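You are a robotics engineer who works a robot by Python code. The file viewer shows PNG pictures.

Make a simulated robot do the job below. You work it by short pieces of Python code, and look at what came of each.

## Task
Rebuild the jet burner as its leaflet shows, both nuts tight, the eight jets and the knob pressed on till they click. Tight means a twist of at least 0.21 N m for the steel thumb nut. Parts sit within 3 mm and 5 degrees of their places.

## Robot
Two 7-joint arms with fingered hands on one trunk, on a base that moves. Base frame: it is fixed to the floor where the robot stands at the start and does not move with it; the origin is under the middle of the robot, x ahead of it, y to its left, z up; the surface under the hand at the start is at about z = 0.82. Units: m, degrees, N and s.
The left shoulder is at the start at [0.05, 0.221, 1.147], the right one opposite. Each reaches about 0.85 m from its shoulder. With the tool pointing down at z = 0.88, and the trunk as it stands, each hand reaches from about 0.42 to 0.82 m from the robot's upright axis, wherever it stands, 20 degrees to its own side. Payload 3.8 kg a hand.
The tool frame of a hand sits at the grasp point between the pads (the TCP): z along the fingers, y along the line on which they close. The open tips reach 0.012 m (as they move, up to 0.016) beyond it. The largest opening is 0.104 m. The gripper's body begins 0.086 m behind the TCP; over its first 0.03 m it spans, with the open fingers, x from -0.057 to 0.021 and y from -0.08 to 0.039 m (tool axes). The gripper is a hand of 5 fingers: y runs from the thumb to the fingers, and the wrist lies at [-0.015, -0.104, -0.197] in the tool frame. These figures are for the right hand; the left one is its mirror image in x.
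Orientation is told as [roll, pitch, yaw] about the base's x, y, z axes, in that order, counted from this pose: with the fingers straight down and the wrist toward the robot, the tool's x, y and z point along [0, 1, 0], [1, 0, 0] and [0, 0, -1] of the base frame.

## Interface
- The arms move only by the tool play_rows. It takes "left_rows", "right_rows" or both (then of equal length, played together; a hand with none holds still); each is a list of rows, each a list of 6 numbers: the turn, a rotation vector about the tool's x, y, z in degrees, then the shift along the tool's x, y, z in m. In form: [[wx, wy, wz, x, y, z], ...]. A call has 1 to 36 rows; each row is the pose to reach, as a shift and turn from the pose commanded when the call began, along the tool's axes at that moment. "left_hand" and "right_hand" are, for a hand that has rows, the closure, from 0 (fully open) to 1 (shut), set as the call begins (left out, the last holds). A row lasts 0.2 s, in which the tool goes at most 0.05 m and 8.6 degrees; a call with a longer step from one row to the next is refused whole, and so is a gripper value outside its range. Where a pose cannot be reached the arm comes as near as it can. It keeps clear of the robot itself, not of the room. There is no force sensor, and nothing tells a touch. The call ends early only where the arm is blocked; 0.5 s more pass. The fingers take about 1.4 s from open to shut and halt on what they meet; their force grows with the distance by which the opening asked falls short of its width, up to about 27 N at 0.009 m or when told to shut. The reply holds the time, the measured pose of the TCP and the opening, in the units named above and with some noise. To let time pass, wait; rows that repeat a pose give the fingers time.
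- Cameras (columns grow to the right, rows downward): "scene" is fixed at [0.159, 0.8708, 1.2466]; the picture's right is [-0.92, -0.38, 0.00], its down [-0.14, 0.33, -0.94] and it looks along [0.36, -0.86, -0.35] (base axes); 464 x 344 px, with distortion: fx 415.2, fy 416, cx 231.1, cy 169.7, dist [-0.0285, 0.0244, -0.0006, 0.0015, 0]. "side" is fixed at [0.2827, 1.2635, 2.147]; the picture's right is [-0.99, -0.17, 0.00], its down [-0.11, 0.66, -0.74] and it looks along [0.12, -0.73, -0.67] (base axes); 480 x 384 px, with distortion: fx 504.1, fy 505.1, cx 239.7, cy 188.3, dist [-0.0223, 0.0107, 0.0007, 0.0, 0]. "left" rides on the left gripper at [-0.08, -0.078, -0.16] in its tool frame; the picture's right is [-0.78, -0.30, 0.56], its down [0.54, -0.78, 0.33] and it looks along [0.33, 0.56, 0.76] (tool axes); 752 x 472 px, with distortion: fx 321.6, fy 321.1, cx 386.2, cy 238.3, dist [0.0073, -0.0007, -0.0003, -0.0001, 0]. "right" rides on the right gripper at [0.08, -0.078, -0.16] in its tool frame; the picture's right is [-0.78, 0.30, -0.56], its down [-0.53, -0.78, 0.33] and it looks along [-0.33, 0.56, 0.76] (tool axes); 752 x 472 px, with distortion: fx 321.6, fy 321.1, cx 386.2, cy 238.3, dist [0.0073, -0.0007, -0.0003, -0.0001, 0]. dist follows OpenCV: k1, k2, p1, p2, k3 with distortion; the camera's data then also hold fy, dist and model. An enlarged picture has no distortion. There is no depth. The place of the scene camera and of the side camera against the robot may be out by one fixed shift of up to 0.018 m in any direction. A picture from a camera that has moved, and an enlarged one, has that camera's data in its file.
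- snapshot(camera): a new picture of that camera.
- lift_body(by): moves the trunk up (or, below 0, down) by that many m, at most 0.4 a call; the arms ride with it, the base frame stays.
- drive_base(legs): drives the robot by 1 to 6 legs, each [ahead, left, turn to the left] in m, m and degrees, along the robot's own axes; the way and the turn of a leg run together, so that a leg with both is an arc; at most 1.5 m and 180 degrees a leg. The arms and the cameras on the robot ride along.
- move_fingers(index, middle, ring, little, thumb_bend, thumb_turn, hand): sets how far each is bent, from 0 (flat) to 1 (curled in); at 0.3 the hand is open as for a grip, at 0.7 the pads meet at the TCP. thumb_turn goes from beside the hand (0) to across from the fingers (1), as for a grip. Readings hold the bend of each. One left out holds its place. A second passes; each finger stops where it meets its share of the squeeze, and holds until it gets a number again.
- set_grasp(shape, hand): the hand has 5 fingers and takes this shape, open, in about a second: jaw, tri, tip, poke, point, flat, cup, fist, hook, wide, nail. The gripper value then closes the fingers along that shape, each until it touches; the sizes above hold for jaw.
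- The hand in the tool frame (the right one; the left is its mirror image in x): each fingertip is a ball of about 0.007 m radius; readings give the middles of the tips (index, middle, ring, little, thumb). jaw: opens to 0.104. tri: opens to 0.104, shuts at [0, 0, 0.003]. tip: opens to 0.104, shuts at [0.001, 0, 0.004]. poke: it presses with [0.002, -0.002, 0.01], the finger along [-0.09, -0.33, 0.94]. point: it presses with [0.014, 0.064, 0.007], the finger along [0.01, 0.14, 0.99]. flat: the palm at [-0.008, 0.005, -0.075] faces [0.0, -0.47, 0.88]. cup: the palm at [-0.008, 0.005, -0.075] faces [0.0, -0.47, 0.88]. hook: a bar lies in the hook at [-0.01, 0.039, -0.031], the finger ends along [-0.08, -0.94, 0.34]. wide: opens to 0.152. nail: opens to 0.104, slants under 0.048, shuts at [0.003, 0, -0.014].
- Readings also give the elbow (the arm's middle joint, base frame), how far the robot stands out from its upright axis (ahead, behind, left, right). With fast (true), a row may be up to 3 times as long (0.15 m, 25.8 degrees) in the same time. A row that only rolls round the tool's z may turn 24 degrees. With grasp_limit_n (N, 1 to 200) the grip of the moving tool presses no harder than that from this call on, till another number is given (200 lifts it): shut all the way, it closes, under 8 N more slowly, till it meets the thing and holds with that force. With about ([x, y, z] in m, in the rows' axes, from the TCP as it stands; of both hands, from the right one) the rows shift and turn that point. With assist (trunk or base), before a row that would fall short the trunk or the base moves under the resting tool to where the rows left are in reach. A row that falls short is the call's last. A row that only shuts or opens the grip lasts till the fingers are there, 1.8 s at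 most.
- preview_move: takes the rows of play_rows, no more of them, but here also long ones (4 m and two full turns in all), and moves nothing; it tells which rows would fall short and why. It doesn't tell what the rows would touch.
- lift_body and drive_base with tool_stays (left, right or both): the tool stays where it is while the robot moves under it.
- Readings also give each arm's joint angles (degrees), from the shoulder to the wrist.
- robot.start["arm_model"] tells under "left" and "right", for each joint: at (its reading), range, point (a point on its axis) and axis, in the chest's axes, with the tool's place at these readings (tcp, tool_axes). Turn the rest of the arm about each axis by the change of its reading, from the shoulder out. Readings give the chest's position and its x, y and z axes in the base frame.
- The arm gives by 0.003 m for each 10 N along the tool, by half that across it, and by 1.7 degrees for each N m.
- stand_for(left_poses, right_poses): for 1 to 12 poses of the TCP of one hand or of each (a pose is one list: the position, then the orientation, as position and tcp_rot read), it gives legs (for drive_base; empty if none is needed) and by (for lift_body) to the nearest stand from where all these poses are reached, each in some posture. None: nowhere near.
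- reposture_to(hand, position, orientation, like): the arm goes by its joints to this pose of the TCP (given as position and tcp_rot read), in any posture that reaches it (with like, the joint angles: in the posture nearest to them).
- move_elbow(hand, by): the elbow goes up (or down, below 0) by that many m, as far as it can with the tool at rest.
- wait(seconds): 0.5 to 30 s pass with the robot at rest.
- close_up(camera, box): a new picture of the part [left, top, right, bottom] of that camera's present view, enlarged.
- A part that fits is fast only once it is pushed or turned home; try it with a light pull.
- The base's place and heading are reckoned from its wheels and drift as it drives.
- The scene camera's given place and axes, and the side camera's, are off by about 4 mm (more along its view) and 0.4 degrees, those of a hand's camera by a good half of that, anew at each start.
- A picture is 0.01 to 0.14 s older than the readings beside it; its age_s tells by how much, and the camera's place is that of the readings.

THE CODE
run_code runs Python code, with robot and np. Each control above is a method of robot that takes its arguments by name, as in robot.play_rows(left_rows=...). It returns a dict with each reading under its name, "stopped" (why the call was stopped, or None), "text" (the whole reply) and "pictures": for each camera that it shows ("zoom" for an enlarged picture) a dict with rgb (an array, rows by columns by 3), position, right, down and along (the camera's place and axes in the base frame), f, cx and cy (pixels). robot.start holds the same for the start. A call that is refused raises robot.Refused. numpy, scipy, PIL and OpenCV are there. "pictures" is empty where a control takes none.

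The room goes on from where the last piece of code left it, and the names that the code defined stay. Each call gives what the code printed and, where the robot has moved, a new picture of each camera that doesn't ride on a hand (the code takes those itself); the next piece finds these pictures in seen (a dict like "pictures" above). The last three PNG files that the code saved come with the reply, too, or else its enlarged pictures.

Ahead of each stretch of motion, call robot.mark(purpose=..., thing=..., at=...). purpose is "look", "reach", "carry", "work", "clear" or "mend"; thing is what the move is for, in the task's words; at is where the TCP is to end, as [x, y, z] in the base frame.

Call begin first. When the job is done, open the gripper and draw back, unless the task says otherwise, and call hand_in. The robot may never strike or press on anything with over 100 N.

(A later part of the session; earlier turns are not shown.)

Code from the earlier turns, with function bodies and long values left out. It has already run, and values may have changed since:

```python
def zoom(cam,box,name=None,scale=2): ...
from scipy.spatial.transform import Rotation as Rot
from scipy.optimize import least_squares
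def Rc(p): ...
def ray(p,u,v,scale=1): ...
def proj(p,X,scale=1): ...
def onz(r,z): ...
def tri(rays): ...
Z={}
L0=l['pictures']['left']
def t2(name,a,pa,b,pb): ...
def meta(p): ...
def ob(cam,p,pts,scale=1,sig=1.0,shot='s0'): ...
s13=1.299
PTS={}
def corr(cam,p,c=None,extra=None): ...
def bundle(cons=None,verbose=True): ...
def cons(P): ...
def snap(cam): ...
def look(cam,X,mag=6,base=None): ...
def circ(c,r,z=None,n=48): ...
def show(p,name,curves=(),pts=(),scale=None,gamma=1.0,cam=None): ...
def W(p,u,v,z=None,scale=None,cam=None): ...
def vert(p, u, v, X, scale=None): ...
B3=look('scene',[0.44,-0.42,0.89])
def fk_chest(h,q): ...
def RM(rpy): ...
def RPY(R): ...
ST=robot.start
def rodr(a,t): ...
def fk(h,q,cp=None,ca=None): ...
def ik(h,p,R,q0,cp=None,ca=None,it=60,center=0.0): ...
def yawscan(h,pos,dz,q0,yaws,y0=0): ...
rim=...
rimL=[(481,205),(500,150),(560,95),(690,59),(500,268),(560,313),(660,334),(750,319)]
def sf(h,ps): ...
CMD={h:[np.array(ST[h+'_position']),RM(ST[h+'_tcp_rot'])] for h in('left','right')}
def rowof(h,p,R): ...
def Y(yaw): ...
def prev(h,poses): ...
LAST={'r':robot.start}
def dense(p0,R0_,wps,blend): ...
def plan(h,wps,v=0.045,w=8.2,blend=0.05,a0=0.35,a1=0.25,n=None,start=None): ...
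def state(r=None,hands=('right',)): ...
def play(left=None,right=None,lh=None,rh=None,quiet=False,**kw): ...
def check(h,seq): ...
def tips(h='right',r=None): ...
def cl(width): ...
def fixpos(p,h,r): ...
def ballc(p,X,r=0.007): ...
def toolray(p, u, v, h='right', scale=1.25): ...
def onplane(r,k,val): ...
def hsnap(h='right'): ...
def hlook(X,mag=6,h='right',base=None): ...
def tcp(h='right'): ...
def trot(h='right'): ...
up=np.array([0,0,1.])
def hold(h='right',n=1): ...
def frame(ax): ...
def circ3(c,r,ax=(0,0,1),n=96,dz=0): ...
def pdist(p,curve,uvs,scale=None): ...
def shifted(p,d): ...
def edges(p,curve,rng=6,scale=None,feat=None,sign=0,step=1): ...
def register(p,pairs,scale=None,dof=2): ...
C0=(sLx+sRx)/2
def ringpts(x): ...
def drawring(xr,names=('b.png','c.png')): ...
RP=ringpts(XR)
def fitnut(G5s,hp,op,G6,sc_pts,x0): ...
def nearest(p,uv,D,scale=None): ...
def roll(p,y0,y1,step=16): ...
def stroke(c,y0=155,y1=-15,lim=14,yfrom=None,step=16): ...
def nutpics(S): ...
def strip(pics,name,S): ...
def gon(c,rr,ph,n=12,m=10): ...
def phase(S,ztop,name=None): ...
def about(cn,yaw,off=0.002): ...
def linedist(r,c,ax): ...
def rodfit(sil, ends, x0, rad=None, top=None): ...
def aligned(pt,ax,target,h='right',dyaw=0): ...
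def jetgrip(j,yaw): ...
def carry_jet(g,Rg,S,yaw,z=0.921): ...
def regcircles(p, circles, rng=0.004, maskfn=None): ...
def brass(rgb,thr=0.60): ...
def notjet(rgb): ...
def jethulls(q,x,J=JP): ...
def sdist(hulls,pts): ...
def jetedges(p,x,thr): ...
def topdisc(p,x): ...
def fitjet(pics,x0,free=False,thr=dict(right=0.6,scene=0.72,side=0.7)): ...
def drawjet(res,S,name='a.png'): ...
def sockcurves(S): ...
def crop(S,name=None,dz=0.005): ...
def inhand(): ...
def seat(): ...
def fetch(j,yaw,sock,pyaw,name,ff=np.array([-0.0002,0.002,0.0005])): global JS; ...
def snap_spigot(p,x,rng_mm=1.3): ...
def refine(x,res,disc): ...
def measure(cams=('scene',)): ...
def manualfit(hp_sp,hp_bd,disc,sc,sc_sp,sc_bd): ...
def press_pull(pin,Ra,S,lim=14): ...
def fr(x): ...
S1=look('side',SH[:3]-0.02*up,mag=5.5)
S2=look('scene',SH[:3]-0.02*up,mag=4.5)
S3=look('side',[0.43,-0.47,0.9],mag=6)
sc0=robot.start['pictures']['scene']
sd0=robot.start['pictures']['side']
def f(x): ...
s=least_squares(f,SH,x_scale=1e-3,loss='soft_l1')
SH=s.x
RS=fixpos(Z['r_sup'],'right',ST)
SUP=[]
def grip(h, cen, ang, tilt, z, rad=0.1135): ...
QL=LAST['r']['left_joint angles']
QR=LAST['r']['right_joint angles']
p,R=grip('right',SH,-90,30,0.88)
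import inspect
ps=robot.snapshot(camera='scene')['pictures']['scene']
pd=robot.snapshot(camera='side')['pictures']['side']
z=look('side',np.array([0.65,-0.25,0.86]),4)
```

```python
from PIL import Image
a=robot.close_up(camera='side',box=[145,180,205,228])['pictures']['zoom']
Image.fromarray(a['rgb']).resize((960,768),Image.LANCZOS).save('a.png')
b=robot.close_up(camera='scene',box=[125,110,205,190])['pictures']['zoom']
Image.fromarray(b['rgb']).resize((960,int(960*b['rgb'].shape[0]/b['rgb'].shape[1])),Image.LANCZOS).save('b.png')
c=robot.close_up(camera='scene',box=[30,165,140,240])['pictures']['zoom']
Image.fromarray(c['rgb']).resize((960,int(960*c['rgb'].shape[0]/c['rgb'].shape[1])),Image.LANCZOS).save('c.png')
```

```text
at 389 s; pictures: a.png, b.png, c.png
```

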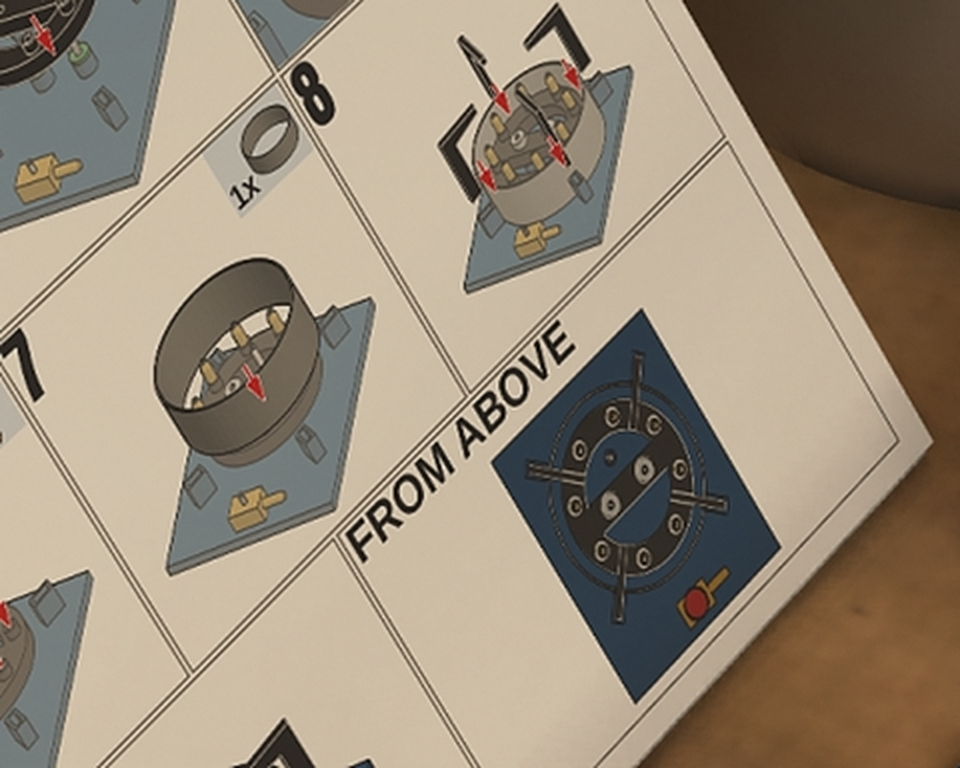

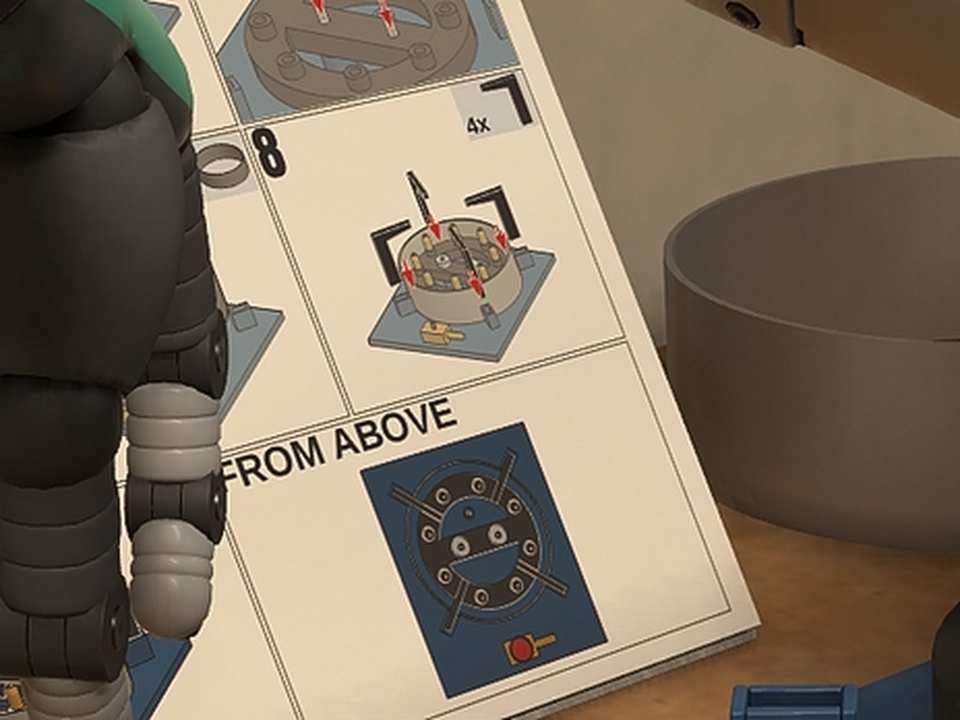

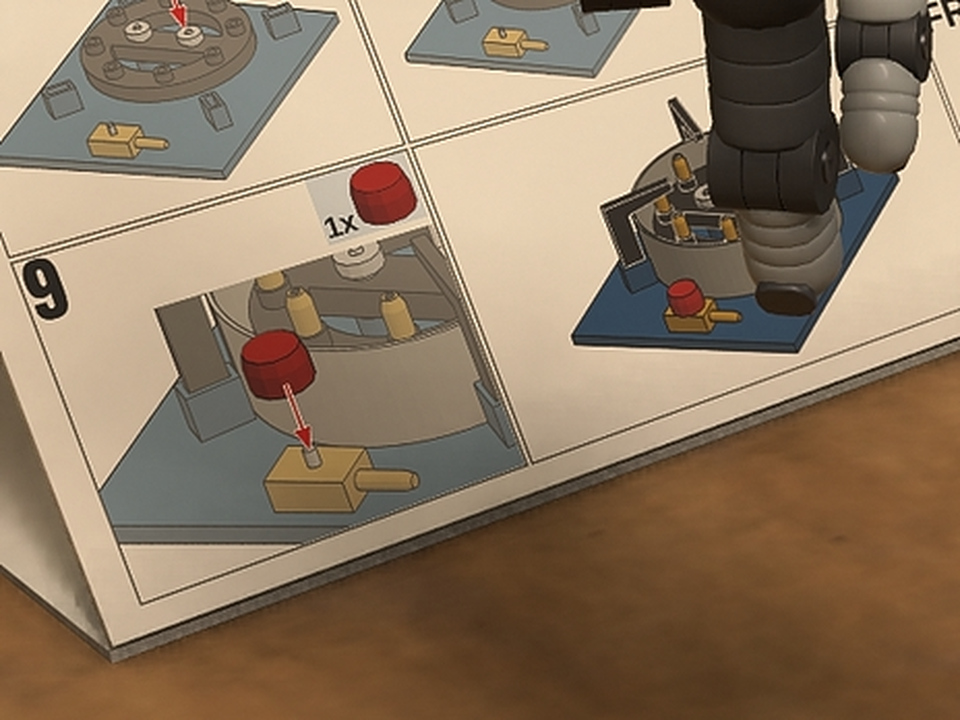

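```python
C0=np.array([0.4504,0.0177])
g=grip('right',SH[:2],-90,20,0.88); print(g, RPY(g[1]))
g=grip('left',SH[:2],90,30,0.88); print(g, RPY(g[1]))
s=plan('right',[(CMD['right'][0]+[0,0,0.06],CMD['right'][1])]); print(len(s), s[0])
for tilt in (10,15,20,25):
    print('right tilt',tilt)
    gp=grip('right',SH[:2],-90,tilt,0.88)
    print(prev('right',[(CMD['right'][0]+[0,0,0.07],CMD['right'][1]),(gp[0]+[0,0,0.08],gp[1]),gp,(gp[0]+[0,0,0.112],gp[1])]))
for tilt in (15,20,25,30):
    print('left tilt',tilt)
    gp=grip('left',SH[:2],90,tilt,0.88)
    print(prev('left',[(gp[0]+[0,0,0.08],gp[1]),gp,(gp[0]+[0,0,0.112],gp[1])]))
```

```text
(array([ 0.6518, -0.3647,  0.88  ]), array([[-0.9397,  0.    ,  0.342 ],
       [ 0.    ,  1.    , -0.    ],
       [-0.342 ,  0.    , -0.9397]])) [-20.   0.  90.]
(array([ 0.6518, -0.1377,  0.88  ]), array([[ 0.866, -0.   ,  0.5  ],
       [-0.   , -1.   , -0.   ],
       [ 0.5  ,  0.   , -0.866]])) [ 30.   0. -90.]
4 (array([0.4474, 0.0977, 0.9227]), array([[-0.866,  0.5  ,  0.   ],
       [ 0.5  ,  0.866,  0.   ],
       [ 0.   ,  0.   , -1.   ]]))
right tilt 10
{'stopped': None, 'text': 'right hand would fall short: row 2, 3, 4 (row 2: the arm is stretched; short by 0.013 m and 1.0 degrees; the last pose is in reach with the trunk moved by -0.05 m; with assist the robot looks for a place from which the rows are in reach)\nright fingertips at the last pose, as now bent (base frame): [[0.643, -0.356, 0.987], [0.66, -0.352, 0.99], [0.666, -0.37, 1.056], [0.676, -0.371, 1.064], [0.652, -0.377, 0.99]]', 'right hand would fall short': 'row 2, 3, 4 (row 2: the arm is stretched; short by 0.013 m and 1.0 degrees; the last pose is in reach with the trunk moved by -0.05 m; with assist the robot looks for a place from which the rows are in reach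)', 'right fingertips at the last pose, as now bent (base frame)': [[0.643, -0.356, 0.987], [0.66, -0.352, 0.99], [0.666, -0.37, 1.056], [0.676, -0.371, 1.064], [0.652, -0.377, 0.99]], 'pictures': {}}
right tilt 15
{'stopped': None, 'text': 'every row is in reach\nright fingertips at the last pose, as now bent (base frame): [[0.644, -0.356, 0.987], [0.66, -0.352, 0.991], [0.66, -0.37, 1.057], [0.669, -0.371, 1.066], [0.652, -0.377, 0.99]]', 'every row is in reach': '', 'right fingertips at the last pose, as now bent (base frame)': [[0.644, -0.356, 0.987], [0.66, -0.352, 0.991], [0.66, -0.37, 1.057], [0.669, -0.371, 1.066], [0.652, -0.377, 0.99]], 'pictures': {}}
right tilt 20
{'stopped': None, 'text': 'every row is in reach\nright fingertips at the last pose, as now bent (base frame): [[0.645, -0.356, 0.986], [0.661, -0.352, 0.992], [0.655, -0.37, 1.058], [0.663, -0.371, 1.067], [0.653, -0.377, 0.99]]', 'every row is in reach': '', 'right fingertips at the last pose, as now bent (base frame)': [[0.645, -0.356, 0.986], [0.661, -0.352, 0.992], [0.655, -0.37, 1.058], [0.663, -0.371, 1.067], [0.653, -0.377, 0.99]], 'pictures': {}}
right tilt 25
{'stopped': None, 'text': 'every row is in reach\nright fingertips at the last pose, as now bent (base frame): [[0.645, -0.356, 0.985], [0.661, -0.352, 0.993], [0.649, -0.37, 1.058], [0.656, -0.371, 1.068], [0.653, -0.377, 0.99]]', 'every row is in reach': '', 'right fingertips at the last pose, as now bent (base frame)': [[0.645, -0.356, 0.985], [0.661, -0.352, 0.993], [0.649, -0.37, 1.058], [0.656, -0.371, 1.068], [0.653, -0.377, 0.99]], 'pictures': {}}
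left tilt 15
{'stopped': None, 'text': 'every row is in reach\nleft fingertips at the last pose, as now bent (base frame): [[0.644, -0.164, 0.986], [0.662, -0.164, 0.991], [0.662, -0.13, 1.052], [0.672, -0.129, 1.062], [0.652, -0.109, 0.989]]', 'every row is in reach': '', 'left fingertips at the last pose, as now bent (base frame)': [[0.644, -0.164, 0.986], [0.662, -0.164, 0.991], [0.662, -0.13, 1.052], [0.672, -0.129, 1.062], [0.652, -0.109, 0.989]], 'pictures': {}}
left tilt 20
{'stopped': None, 'text': 'every row is in reach\nleft fingertips at the last pose, as now bent (base frame): [[0.645, -0.164, 0.985], [0.662, -0.164, 0.992], [0.657, -0.13, 1.052], [0.666, -0.129, 1.063], [0.652, -0.109, 0.989]]', 'every row is in reach': '', 'left fingertips at the last pose, as now bent (base frame)': [[0.645, -0.164, 0.985], [0.662, -0.164, 0.992], [0.657, -0.13, 1.052], [0.666, -0.129, 1.063], [0.652, -0.109, 0.989]], 'pictures': {}}
left tilt 25
{'stopped': None, 'text': 'every row is in reach\nleft fingertips at the last pose, as now bent (base frame): [[0.646, -0.164, 0.985], [0.662, -0.164, 0.992], [0.651, -0.13, 1.053], [0.659, -0.129, 1.064], [0.652, -0.109, 0.989]]', 'every row is in reach': '', 'left fingertips at the last pose, as now bent (base frame)': [[0.646, -0.164, 0.985], [0.662, -0.164, 0.992], [0.651, -0.13, 1.053], [0.659, -0.129, 1.064], [0.652, -0.109, 0.989]], 'pictures': {}}
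left tilt 30
{'stopped': None, 'text': 'every row is in reach\nleft fingertips at the last pose, as now bent (base frame): [[0.646, -0.164, 0.984], [0.662, -0.164, 0.993], [0.646, -0.13, 1.052], [0.653, -0.129, 1.064], [0.653, -0.109, 0.989]]', 'every row is in reach': '', 'left fingertips at the last pose, as now bent (base frame)': [[0.646, -0.164, 0.984], [0.662, -0.164, 0.993], [0.646, -0.13, 1.052], [0.653, -0.129, 1.064], [0.653, -0.109, 0.989]], 'pictures': {}}
at 389 s; pictures: scene, side
```

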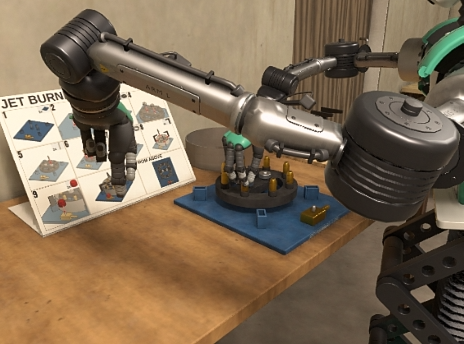

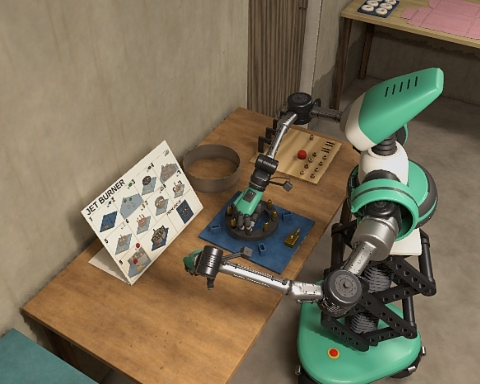

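```python
def carry_pose(g,cen0,cen,dz,rot):
    Rz=RM([0,0,0]).T*0+np.array([[np.cos(np.radians(rot)),-np.sin(np.radians(rot)),0],[np.sin(np.radians(rot)),np.cos(np.radians(rot)),0],[0,0,1]])
    c0=np.array([cen0[0],cen0[1],0]); c1=np.array([cen[0],cen[1],dz])
    return (c1+Rz@(g[0]-c0), Rz@g[1])
GL=grip('left',SH[:2],90,20,0.88); GR=grip('right',SH[:2],-90,20,0.88)
for rot in (-22.2,0,22.8):
    for h,g in (('left',GL),('right',GR)):
        P=[(g[0]+[0,0,0.08],g[1]),g,carry_pose(g,SH,SH,0.112,0),carry_pose(g,SH,(SH[:2]+C0)/2+[-0.015,-0.01],0.112,rot/2),carry_pose(g,SH,C0,0.112,rot),carry_pose(g,SH,C0,0.0114,rot)]
        if h=='right': P=[(CMD['right'][0]+[0,0,0.07],CMD['right'][1])]+P
        r=prev(h,P)
        print(rot,h,r['text'].split('\n')[0])
# joint angles by own IK
for rot in (-22.2,22.8):
  for h,g in (('left',GL),('right',GR)):
    q=np.array(LAST['r'][h+'_joint angles'])
    for P in [g,carry_pose(g,SH,SH,0.112,0),carry_pose(g,SH,C0,0.112,rot),carry_pose(g,SH,C0,0.0114,rot)]:
        o=ik(h,P[0],P[1],q); print(rot,h,o)
        q=o[0]
```

```text
-22.2 left every row is in reach
-22.2 right every row is in reach
0 left left hand would fall short: row 5, 6 (row 5: the arm would meet the other arm; short by 0.105 m and 0.0 degrees; another posture of the arm reaches the last pose; with assist the robot looks for a place from which the rows are in reach)
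0 right every row is in reach
22.8 left left hand would fall short: row 5, 6 (row 5: the arm would meet the other arm; short by 0.175 m and 12.0 degrees; another posture of the arm reaches the last pose; with assist the robot looks for a place from which the rows are in reach)
22.8 right every row is in reach
-22.2 left (array([ 83.3634,  -6.9412, -70.5522,  35.7393,  85.1066, -53.3671, -63.5341]), np.float64(3.861619168425569e-05), np.float64(16.058798237276207))
-22.2 left (array([ 93.5497,  -5.9496, -68.0435,  38.7491,  86.8145, -62.3915, -57.5989]), np.float64(8.06818671920576e-05), np.float64(17.050387688639717))
-22.2 left (array([ 76.1226,  52.9023, -56.7596, 102.6747, 107.9435, -76.6237, -73.4667]), np.float64(1.4290851540813472e-05), np.float64(38.37632628758209))
-22.2 left (array([ 66.2286,  53.5376, -60.9061, 101.8177, 103.0591, -67.4146, -81.0088]), np.float64(6.530231185050971e-07), np.float64(42.18233052397483))
-22.2 right (array([  86.4683,   43.9028,  -80.057 ,   37.8111,  124.2604,  -74.112 , -111.1973]), np.float64(0.00016080959099816237), np.float64(35.81107931517435))
-22.2 right (array([  98.0438,   45.564 ,  -80.5129,   40.6193,  121.8467,  -82.2546, -102.6846]), np.float64(5.783659359134724e-05), np.float64(32.7453702197795))
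-22.2 right (array([103.6222,  64.2781, -87.8936, 138.652 ,  73.1555, -58.2018,   6.3275]), np.float64(3.85147993228137e-05), np.float64(5.347988971202113))
-22.2 right (array([ 92.0426,  63.6045, -97.6228, 137.5736,  51.5797, -49.6005,  11.6842]), np.float64(4.465154213437628e-06), np.float64(6.426390935774634))
22.8 left (array([ 83.3634,  -6.9412, -70.5522,  35.7393,  85.1066, -53.3671, -63.5341]), np.float64(3.861619168425569e-05), np.float64(16.058798237276207))
22.8 left (array([ 93.5497,  -5.9496, -68.0435,  38.7491,  86.8145, -62.3915, -57.5989]), np.float64(8.06818671920576e-05), np.float64(17.050387688639717))
22.8 left (array([ 82.3653,  70.7961, -66.0458, 140.0865,  74.8135, -62.6199,  -2.3528]), np.float64(2.3129971719841482e-06), np.float64(3.9134836334763463))
22.8 left (array([ 70.533 ,  71.2133, -75.7722, 138.9887,  55.1948, -51.6316,   0.1524]), np.float64(1.285512519915382e-06), np.float64(5.011286100877811))
22.8 right (array([  86.4683,   43.9028,  -80.057 ,   37.8111,  124.2604,  -74.112 , -111.1973]), np.float64(0.00016080959099816237), np.float64(35.81107931517435))
22.8 right (array([  98.0438,   45.564 ,  -80.5129,   40.6193,  121.8467,  -82.2546, -102.6846]), np.float64(5.783659359134724e-05), np.float64(32.7453702197795))
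22.8 right (array([ 96.7065,  52.1578, -82.5263, 102.0908, 117.6067, -64.5246, -74.4135]), np.float64(1.7258004773041198e-06), np.float64(41.909190129784676))
22.8 right (array([ 87.4553,  51.9093, -87.3303, 101.2334, 112.7861, -55.3193, -80.8253]), np.float64(7.405755614256337e-07), np.float64(42.76662118901646))
at 389 s; pictures: scene, side
```

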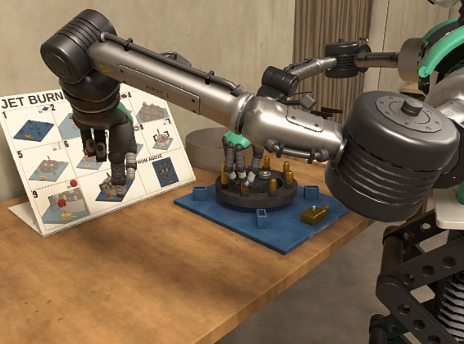

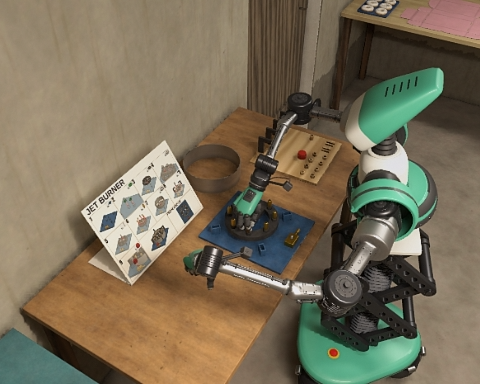

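```python
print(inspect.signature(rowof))
def rows(h,seq):
    return [rowof(*a) for a in [(CMD[h][0],CMD[h][1],p,R) for p,R in seq]]
try:
    print(rows('right',hold('right',1)))
except Exception as e: print('err',e)
```

```text
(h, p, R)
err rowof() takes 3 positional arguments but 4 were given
at 389 s; pictures: none, as the robot has not moved
```

```python
def check2(L,R):
    n=max(len(L),len(R))
    L=list(L)+[L[-1]]*(n-len(L)); R=list(R)+[R[-1]]*(n-len(R))
    r=robot.preview_move(left_rows=[rowof('left',*a) for a in L],right_rows=[rowof('right',*a) for a in R])
    print(n,'rows;',[t for t in r['text'].split('\n') if 'fingertips' not in t], 'min tcp gap',min(np.linalg.norm(a[0]-b[0]) for a,b in zip(L,R)).round(3))
    return r
p0,R0=CMD['right']
HR=(GR[0]+[0,0,0.042],GR[1]); HL=(GL[0]+[0,0,0.042],GL[1])
sR_=hold('right',1)+plan('right',[(p0+[0,0,0.075],R0,0.03),(np.array([0.60,-0.25,0.99]),RM([-14,0,83])),(GR[0]+[0,0,0.10],GR[1],0.04),HR])
sL_=hold('left',4)+plan('left',[(np.array([0.58,0.10,1.02]),RM([12,0,-80])),(GL[0]+[0,0,0.11],GL[1],0.04),HL],n=len(sR_)-3)
print(len(sR_),len(sL_))
check2(sL_,sR_)
for a,b in zip(sL_,sR_): print(a[0].round(3),b[0].round(3))
```

```text
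18 21
21 rows; ['every row is in reach'] min tcp gap 0.227
[0.52 0.42 1.02] [0.447 0.098 0.911]
[0.52 0.42 1.02] [0.447 0.098 0.926]
[0.52 0.42 1.02] [0.447 0.098 0.955]
[0.52 0.42 1.02] [0.456 0.077 0.986]
[0.523 0.405 1.02 ] [0.473 0.038 0.987]
[0.528 0.375 1.02 ] [ 0.49  -0.     0.987]
[0.536 0.333 1.02 ] [ 0.507 -0.039  0.988]
[0.544 0.29  1.02 ] [ 0.524 -0.078  0.988]
[0.552 0.248 1.02 ] [ 0.541 -0.116  0.988]
[0.56  0.205 1.02 ] [ 0.558 -0.155  0.989]
[0.568 0.162 1.02 ] [ 0.575 -0.193  0.989]
[0.577 0.12  1.019] [ 0.592 -0.232  0.989]
[0.587 0.078 1.017] [ 0.609 -0.271  0.988]
[0.599 0.037 1.012] [ 0.627 -0.309  0.985]
[ 0.612 -0.005  1.007] [ 0.644 -0.347  0.978]
[ 0.624 -0.046  1.002] [ 0.651 -0.363  0.954]
[ 0.636 -0.087  0.996] [ 0.652 -0.365  0.933]
[ 0.648 -0.126  0.984] [ 0.652 -0.365  0.922]
at 389 s; pictures: scene, side
```

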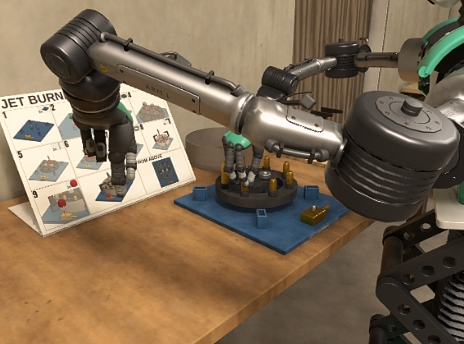

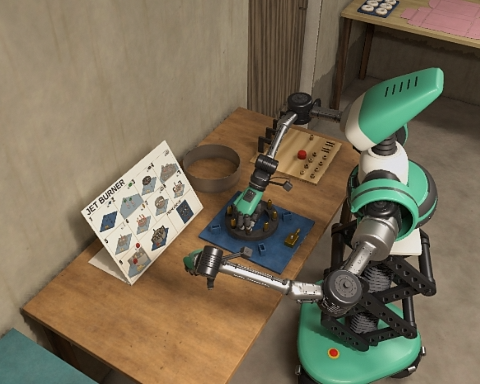

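```python
robot.mark(purpose='clear',thing='eighth jet',at=[float(x) for x in p0])
play(right=hold('right',1),rh=cl(0.027),grasp_limit_n=200)
sR_=plan('right',[(p0+[0,0,0.075],R0,0.03),(np.array([0.60,-0.25,0.99]),RM([-14,0,83])),(GR[0]+[0,0,0.10],GR[1],0.04),HR])
sL_=hold('left',2)+plan('left',[(np.array([0.58,0.10,1.02]),RM([12,0,-80])),(GL[0]+[0,0,0.11],GL[1],0.04),HL])
robot.mark(purpose='reach',thing='wind shield',at=[float(x) for x in GR[0]])
play(left=sL_,right=sR_,lh=cl(0.027))
pL=hsnap('left'); pR=hsnap('right')
cur=[circ3(np.array([SH[0],SH[1],SH[2]]),SH[3]),circ3(np.array([SH[0],SH[1],0.8226]),SH[3])]
show(pL,'a.png',curves=cur,pts=tips('left')); show(pR,'b.png',curves=cur,pts=tips('right'))
```

```text
t=390.3 right [0.4476 0.0994 0.912 ] [0.1, 0.0, 60.2] dev mm [0.2 1.7 1. ] deg [0.05 0.09 0.2 ] w 0.0247
t=394.7 left [ 0.6502 -0.138   0.9201] [20.1, -0.2, -90.1] dev mm [-1.6 -0.3 -1.9] deg [-0.2 -0.1 -0.1] w 0.0275
t=394.7 right [ 0.651  -0.365   0.9216] [-20.0, 0.0, 89.8] dev mm [-0.8 -0.3 -0.4] deg [-0.  -0.  -0.2] w 0.0255
at 395 s; pictures: scene, side, a.png, b.png
```

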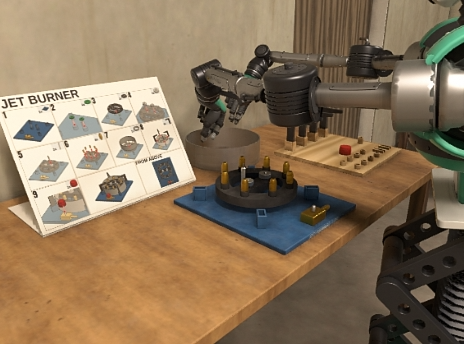

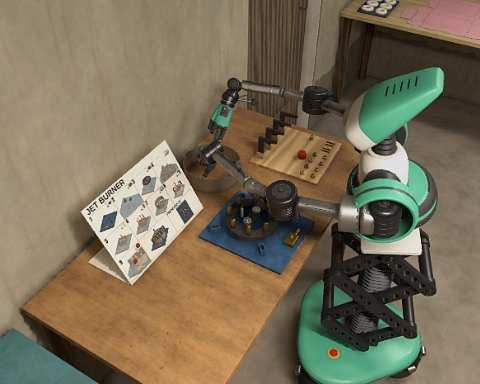

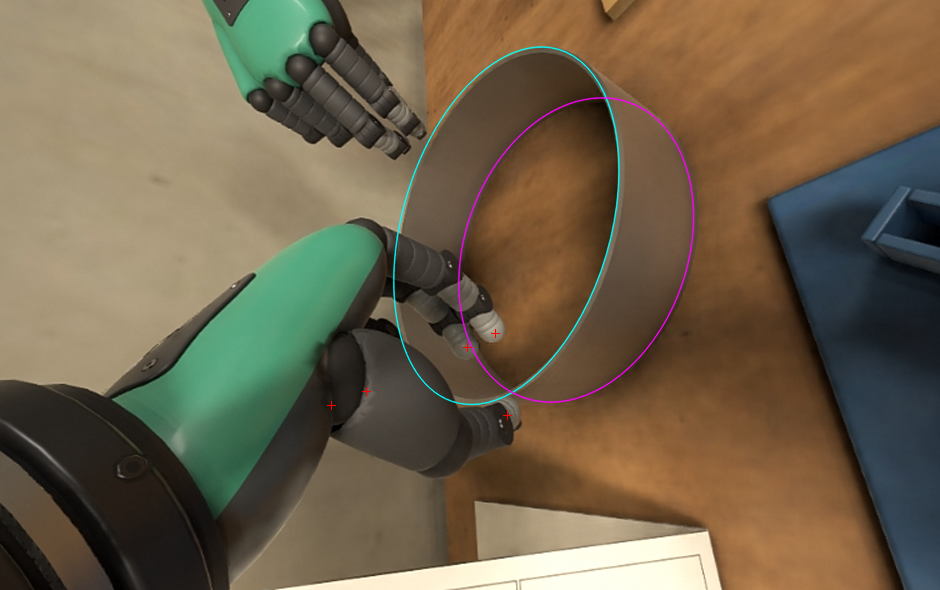

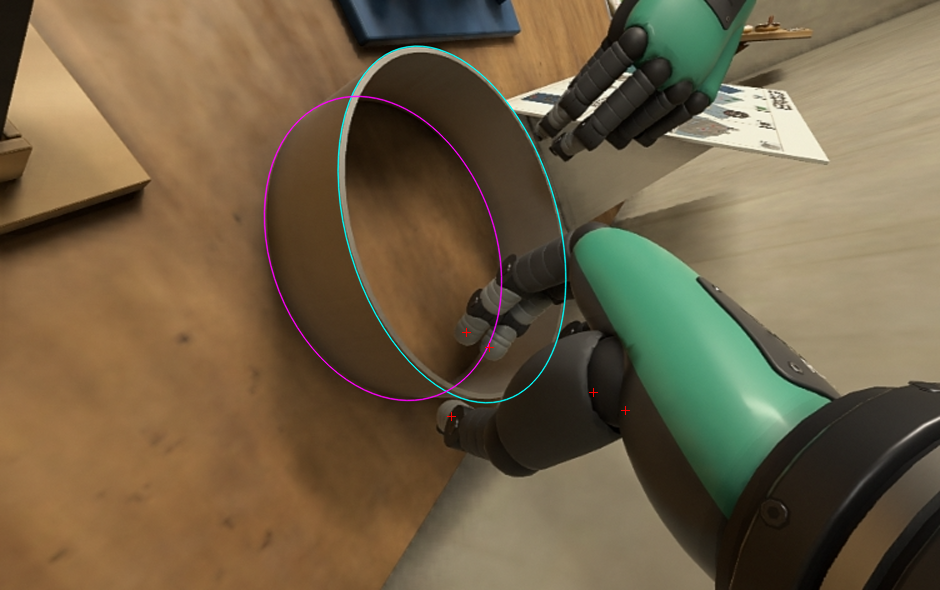

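```python
z=look('scene',np.array([0.4504,0.0177,0.885]),4)
cur=[]
for k,v in RP.items():
    if k.startswith('rs'):
        cur.append(circ3(np.array([v[0],v[1],0.9157]),0.004))
show(z,'a.png',curves=cur)
z2=look('scene',np.array([0.4504,0.0177,0.86]),3)
show(z2,'b.png',curves=[circ3(np.array([C0[0],C0[1],0.834]),0.1151),circ3(np.array([C0[0],C0[1],0.864]),0.1151)],pts=[PTS[k] for k in ('kFL','kFR','kNL','kNR')])
print(RP)
```

```text
{'rs0': array([ 0.4505, -0.063 ,  0.8885]), 'rs1': array([ 0.5069, -0.0394,  0.8884]), 'rs2': array([0.53  , 0.0172, 0.8883]), 'rs3': array([0.5063, 0.0736, 0.8883]), 'rs4': array([0.4497, 0.0968, 0.8884]), 'rs5': array([0.3933, 0.0731, 0.8885]), 'rs6': array([0.3702, 0.0165, 0.8885]), 'rs7': array([ 0.3939, -0.0399,  0.8885]), 'rh1': array([ 0.438 , -0.0128,  0.8765]), 'rh2': array([0.4622, 0.0465, 0.8764])}
at 395 s; pictures: a.png, b.png
```

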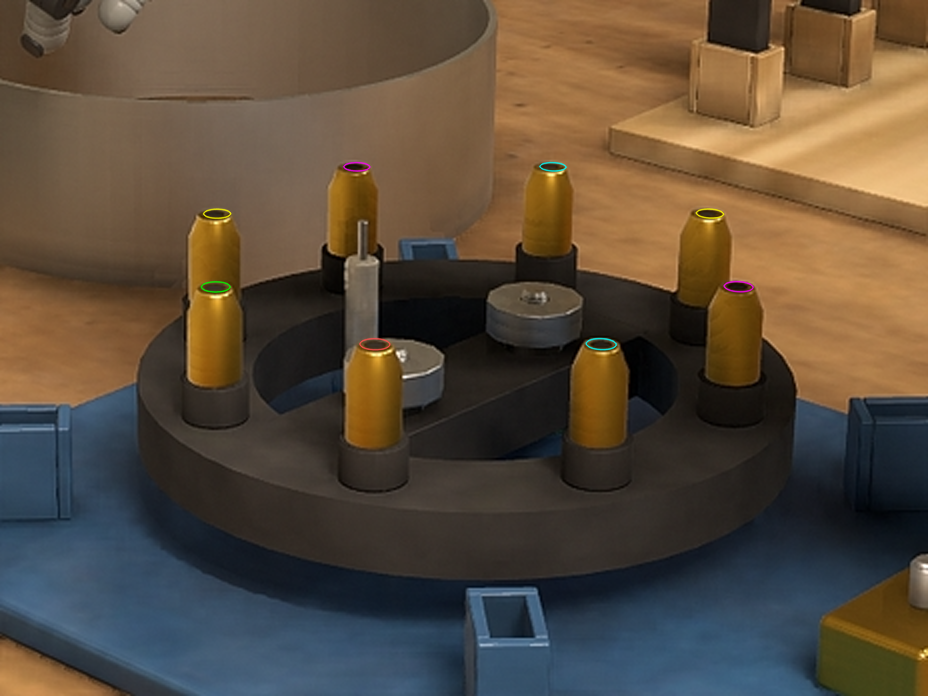

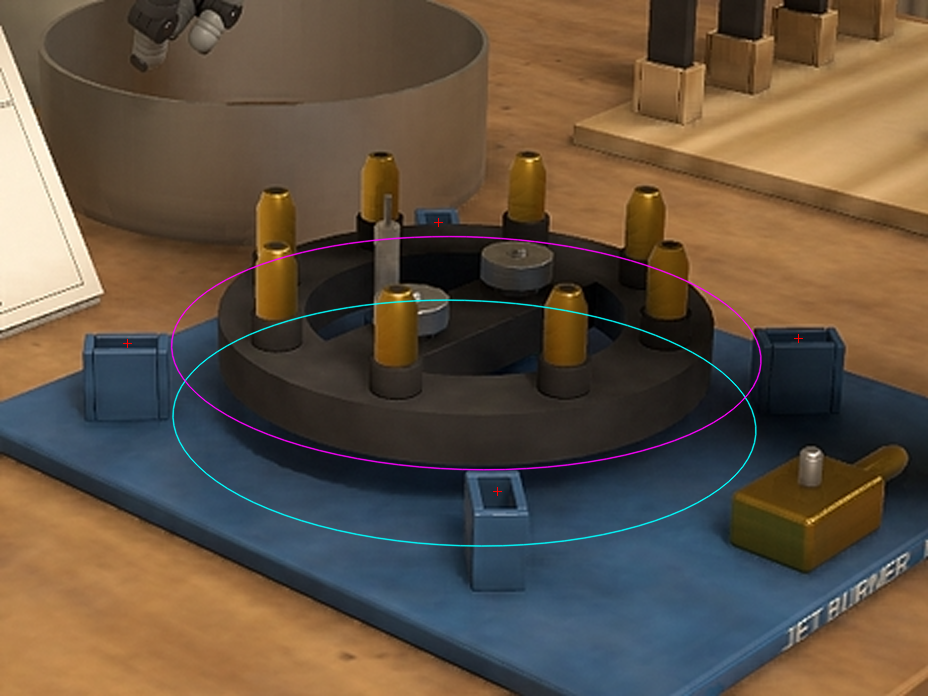

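```python
def rect(c,ang,L,Wd,z):
    a=np.radians(ang); u=np.array([np.cos(a),np.sin(a),0]); v=np.array([-np.sin(a),np.cos(a),0])
    c=np.array([c[0],c[1],z])
    K=[c+u*L/2+v*Wd/2,c-u*L/2+v*Wd/2,c-u*L/2-v*Wd/2,c+u*L/2-v*Wd/2]
    return np.concatenate([np.linspace(K[i],K[(i+1)%4],8) for i in range(4)])
KD={'kFL':24,'kFR':-66,'kNL':114,'kNR':-156}
ZS={}
ims=[]
for k in ('kFL','kNL','kNR','kFR'):
    z=look('scene',PTS[k]-[0,0,0.008],12); ZS[k]=z
    show(z,'t.png',curves=[rect(PTS[k],KD[k],0.031,0.016,0.864),rect(PTS[k],KD[k],0.025,0.010,0.864)],gamma=0.7)
    ims.append(Image.open('t.png').copy())
w,h=ims[0].size
M=Image.new('RGB',(w*2,h*2))
for i,im in enumerate(ims): M.paste(im,((i%2)*w,(i//2)*h))
M=M.resize((w*3//2,h*3//2),Image.LANCZOS); M.save('a.png'); print(M.size)
import os; os.remove('t.png')
```

```text
(1392, 1044)
at 395 s; pictures: a.png
```

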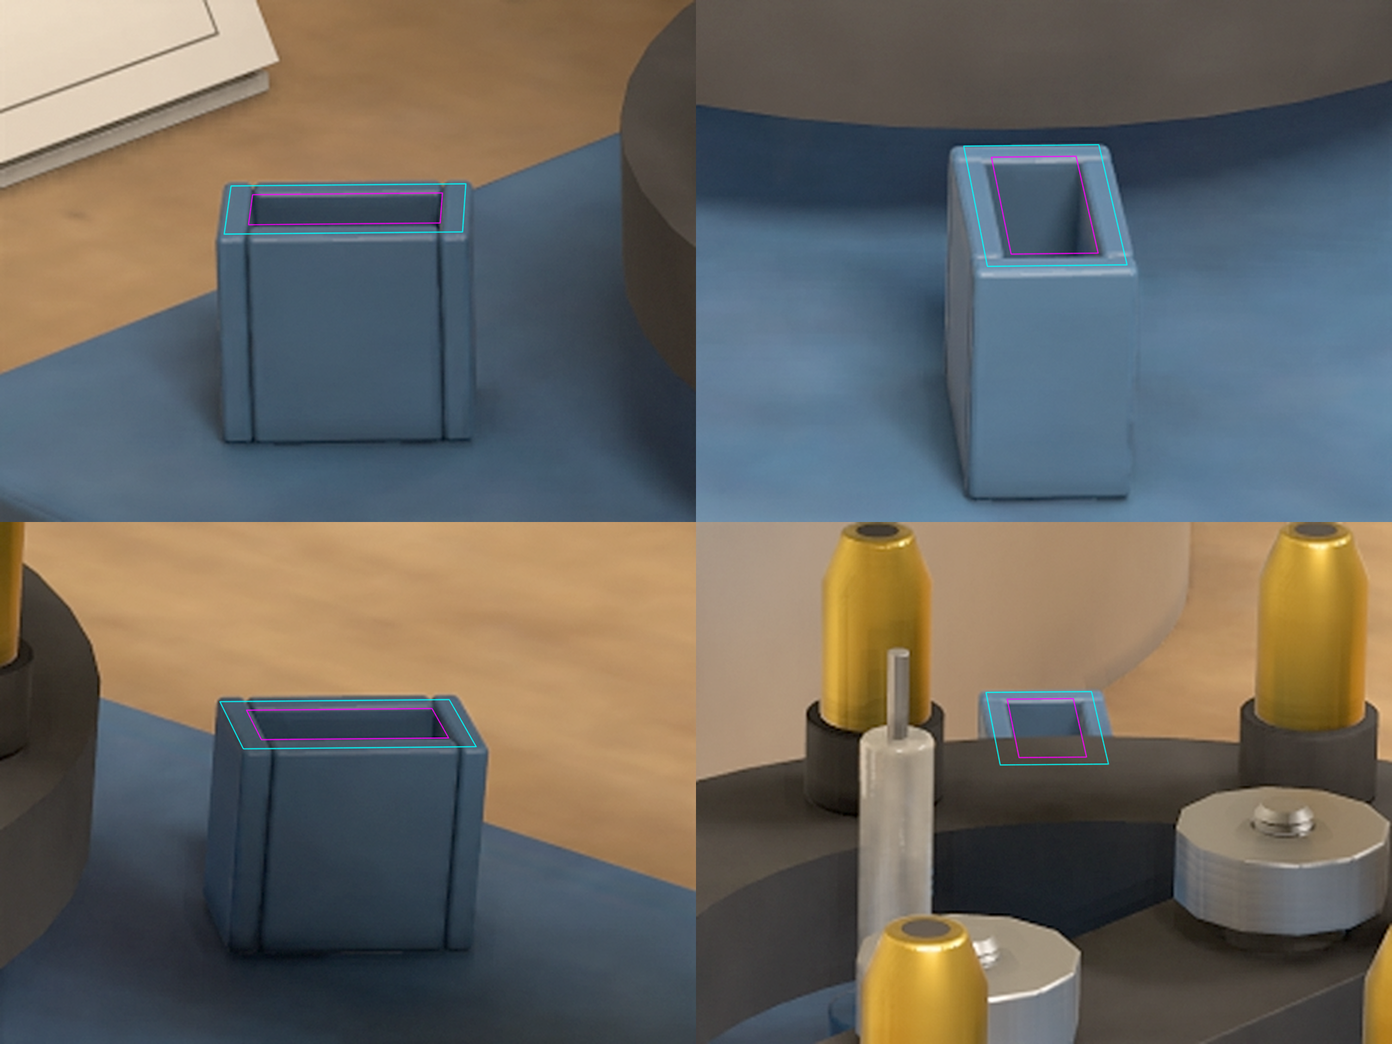

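```python
GL=grip('left',SH[:2],90,20,0.8820); GR=grip('right',SH[:2],-90,20,0.8812)
sL_=plan('left',[GL],v=0.016); sR_=plan('right',[GR],v=0.016)
print(len(sL_),len(sR_))
robot.mark(purpose='reach',thing='wind shield',at=[float(x) for x in GR[0]])
play(left=sL_,right=sR_)
play(left=hold('left',1),right=hold('right',1),lh=1.0,rh=1.0,grasp_limit_n=20)
r=LAST['r']; print(r['left_fingertips'],r['right_fingertips'])
pL=hsnap('left'); pR=hsnap('right')
cur=[circ3(np.array([SH[0],SH[1],SH[2]]),SH[3]),circ3(np.array([SH[0],SH[1],0.8226]),SH[3])]
show(pL,'a.png',curves=cur,pts=tips('left')); show(pR,'b.png',curves=cur,pts=tips('right'))
z=look('scene',np.array([0.652,-0.25,0.88]),4); show(z,'c.png',curves=cur)
```

```text
5 6
t=396.9 left [ 0.6518 -0.1371  0.8812] [20.1, -0.2, -90.1] dev mm [ 0.   0.6 -0.8] deg [-0.2 -0.1 -0.1] w 0.0275
t=396.9 right [ 0.6519 -0.3635  0.8823] [-20.0, 0.0, 89.8] dev mm [0.1 1.2 1.1] deg [-0.  -0.  -0.2] w 0.0255
t=399.3 left [ 0.6508 -0.1379  0.8816] [19.9, -0.2, -90.2] dev mm [-1.  -0.2 -0.4] deg [-0.2  0.1 -0.2] w 0.0003
t=399.3 right [ 0.6527 -0.3639  0.8805] [-20.0, 0.0, 89.7] dev mm [ 0.9  0.8 -0.7] deg [ 0.  -0.  -0.3] w 0.0
[[-0.0091, 0.0042, 0.0032], [0.0124, 0.0044, 0.004], [0.0254, -0.0074, -0.0625], [0.036, -0.0066, -0.0681], [0.0007, -0.0073, 0.0028]] [[0.0098, 0.0057, 0.0039], [-0.0079, 0.0062, 0.0038], [-0.0251, -0.0061, -0.0631], [-0.0361, -0.0055, -0.0695], [0.001, -0.004, 0.0036]]
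at 399 s; pictures: scene, side, a.png, b.png, c.png
```

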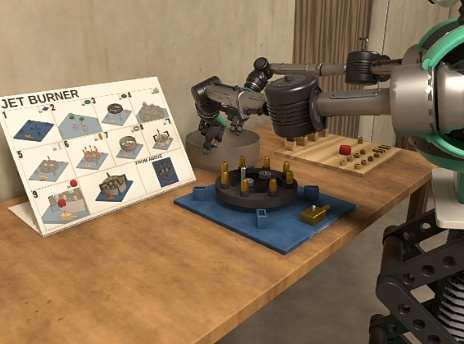

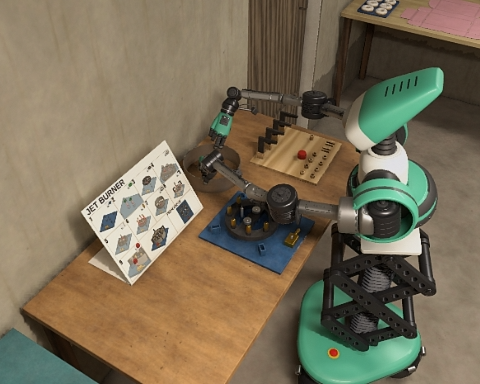

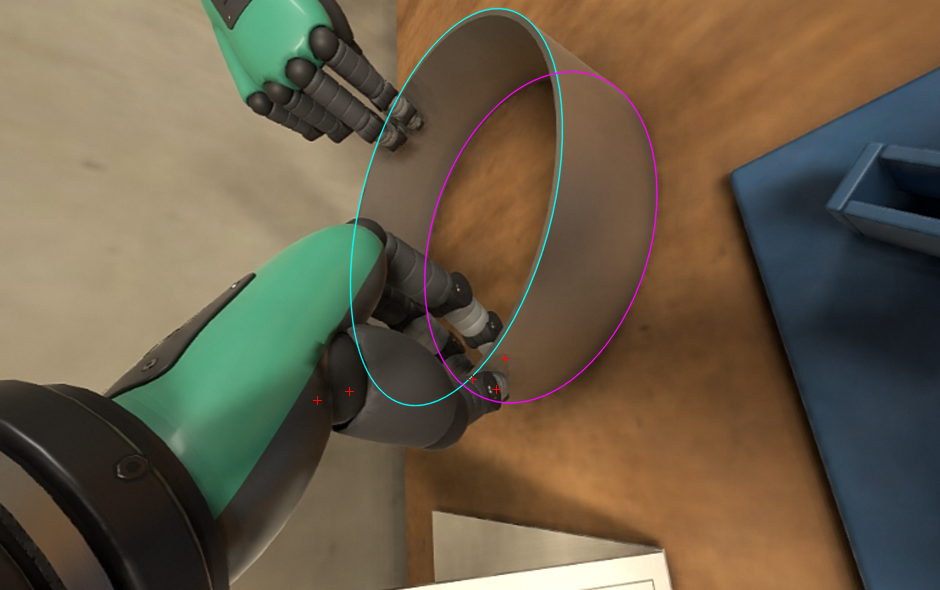

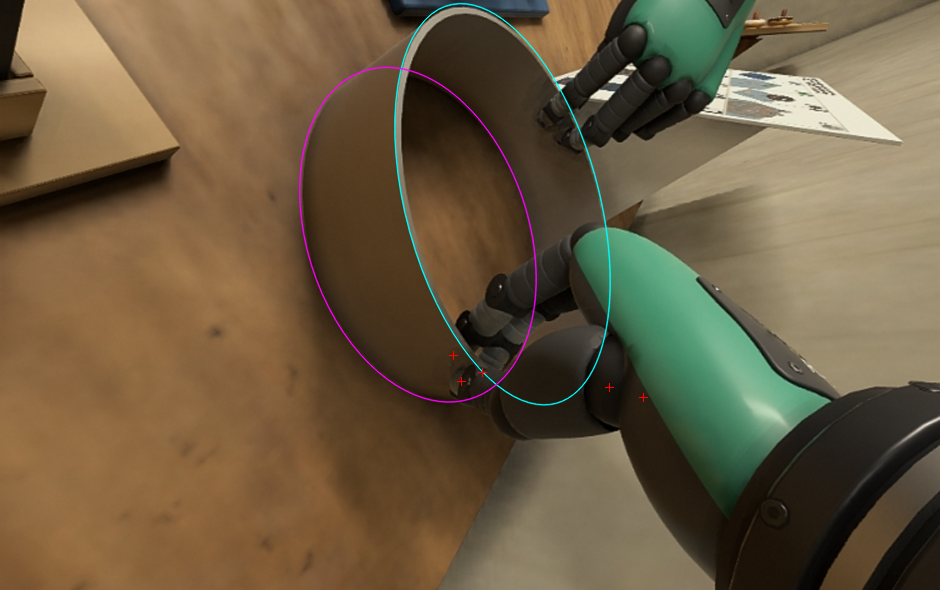

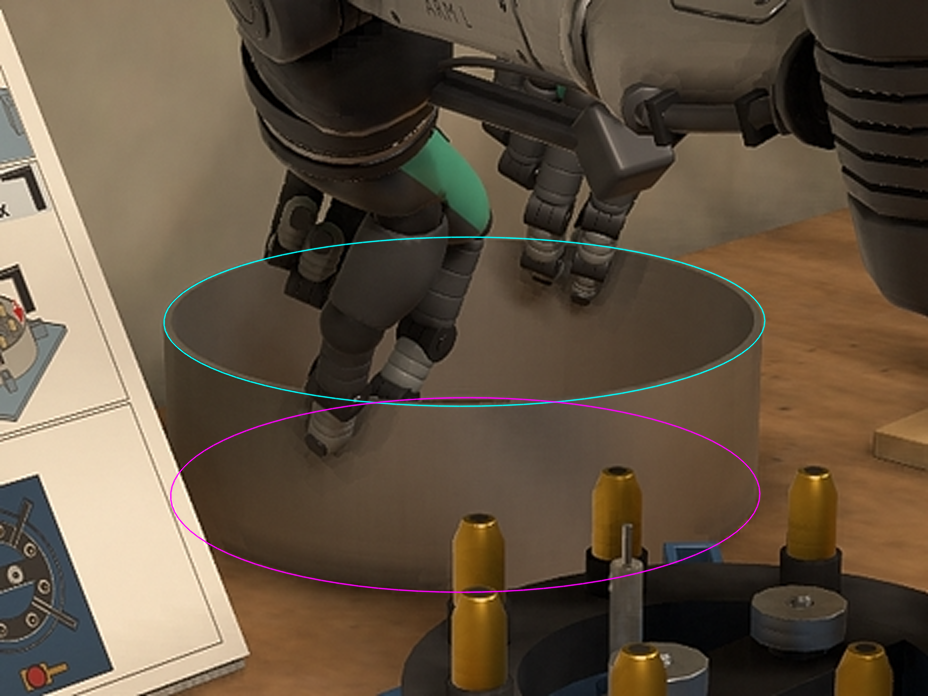

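```python
def both(cen,dz,rot,roll_=None):
    return carry_pose(GL,SH,cen,dz,rot),carry_pose(GR,SH,cen,dz,rot)
seq=[both(SH,dz,0) for dz in (0.003,0.009,0.017,0.025)]
robot.mark(purpose='carry',thing='wind shield',at=[float(x) for x in both(C0,0.0114,-22.2)[1][0]])
play(left=[s[0] for s in seq],right=[s[1] for s in seq])
cur=[circ3(np.array([SH[0],SH[1],SH[2]+0.025]),SH[3]),circ3(np.array([SH[0],SH[1],0.8226+0.025]),SH[3])]
pR=hsnap('right'); show(pR,'b.png',curves=cur,pts=tips('right'))
z=look('scene',np.array([0.652,-0.25,0.89]),4); show(z,'c.png',curves=cur)
# full carry preview
def carry_rows(dz0=0.025,top=0.118,endz=0.058):
    ctrl=[(np.array([SH[0],SH[1],top]),Y(0),0.04),(np.array([*( (SH[:2]+C0)/2+[-0.012,-0.009]),top]),Y(-11.1),0.1),(np.array([C0[0],C0[1],top]),Y(-22.2),0.02),(np.array([C0[0],C0[1],endz]),Y(-22.2))]
    s=plan('right',ctrl,v=0.028,start=(np.array([SH[0],SH[1],dz0]),Y(0)))
    return s
s=carry_rows()
for p,R in s: print(p.round(4),RPY(R).round(1))
```

```text
t=400.6 left [ 0.6512 -0.1377  0.9069] [19.9, -0.3, -90.1] dev mm [-0.6  0.  -0.1] deg [-0.3  0.1 -0.1] w 0.0002
t=400.6 right [ 0.6507 -0.3651  0.9063] [-20.0, 0.0, 89.8] dev mm [-1.1 -0.4  0.1] deg [-0.  -0.  -0.2] w 0.0
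[ 0.6518 -0.2512  0.0343] [0. 0. 0.]
[ 0.6518 -0.2512  0.053 ] [0. 0. 0.]
[ 0.6517 -0.2512  0.0796] [0. 0. 0.]
[ 0.6469 -0.2459  0.1048] [0. 0. 0.]
[ 0.6317 -0.229   0.1173] [ 0.   0.  -1.9]
[ 0.614  -0.2092  0.118 ] [ 0.   0.  -3.7]
[ 0.5962 -0.1894  0.118 ] [ 0.   0.  -5.5]
[ 0.5787 -0.1693  0.118 ] [ 0.   0.  -7.2]
[ 0.5617 -0.1488  0.118 ] [ 0.  0. -9.]
[ 0.5453 -0.1278  0.118 ] [  0.    0.  -10.7]
[ 0.5296 -0.1064  0.118 ] [  0.    0.  -12.5]
[ 0.5144 -0.0845  0.118 ] [  0.    0.  -14.3]
[ 0.4998 -0.0622  0.118 ] [  0.   0. -16.]
[ 0.4858 -0.0396  0.118 ] [  0.    0.  -17.8]
[ 0.4718 -0.0169  0.118 ] [  0.    0.  -19.5]
[0.4578 0.0057 0.1175] [  0.    0.  -21.4]
[0.4504 0.0177 0.0979] [  0.    0.  -22.2]
[0.4504 0.0177 0.078 ] [  0.    0.  -22.2]
[0.4504 0.0177 0.0647] [  0.    0.  -22.2]
[0.4504 0.0177 0.058 ] [  0.    0.  -22.2]
at 401 s; pictures: scene, side, b.png, c.png
```

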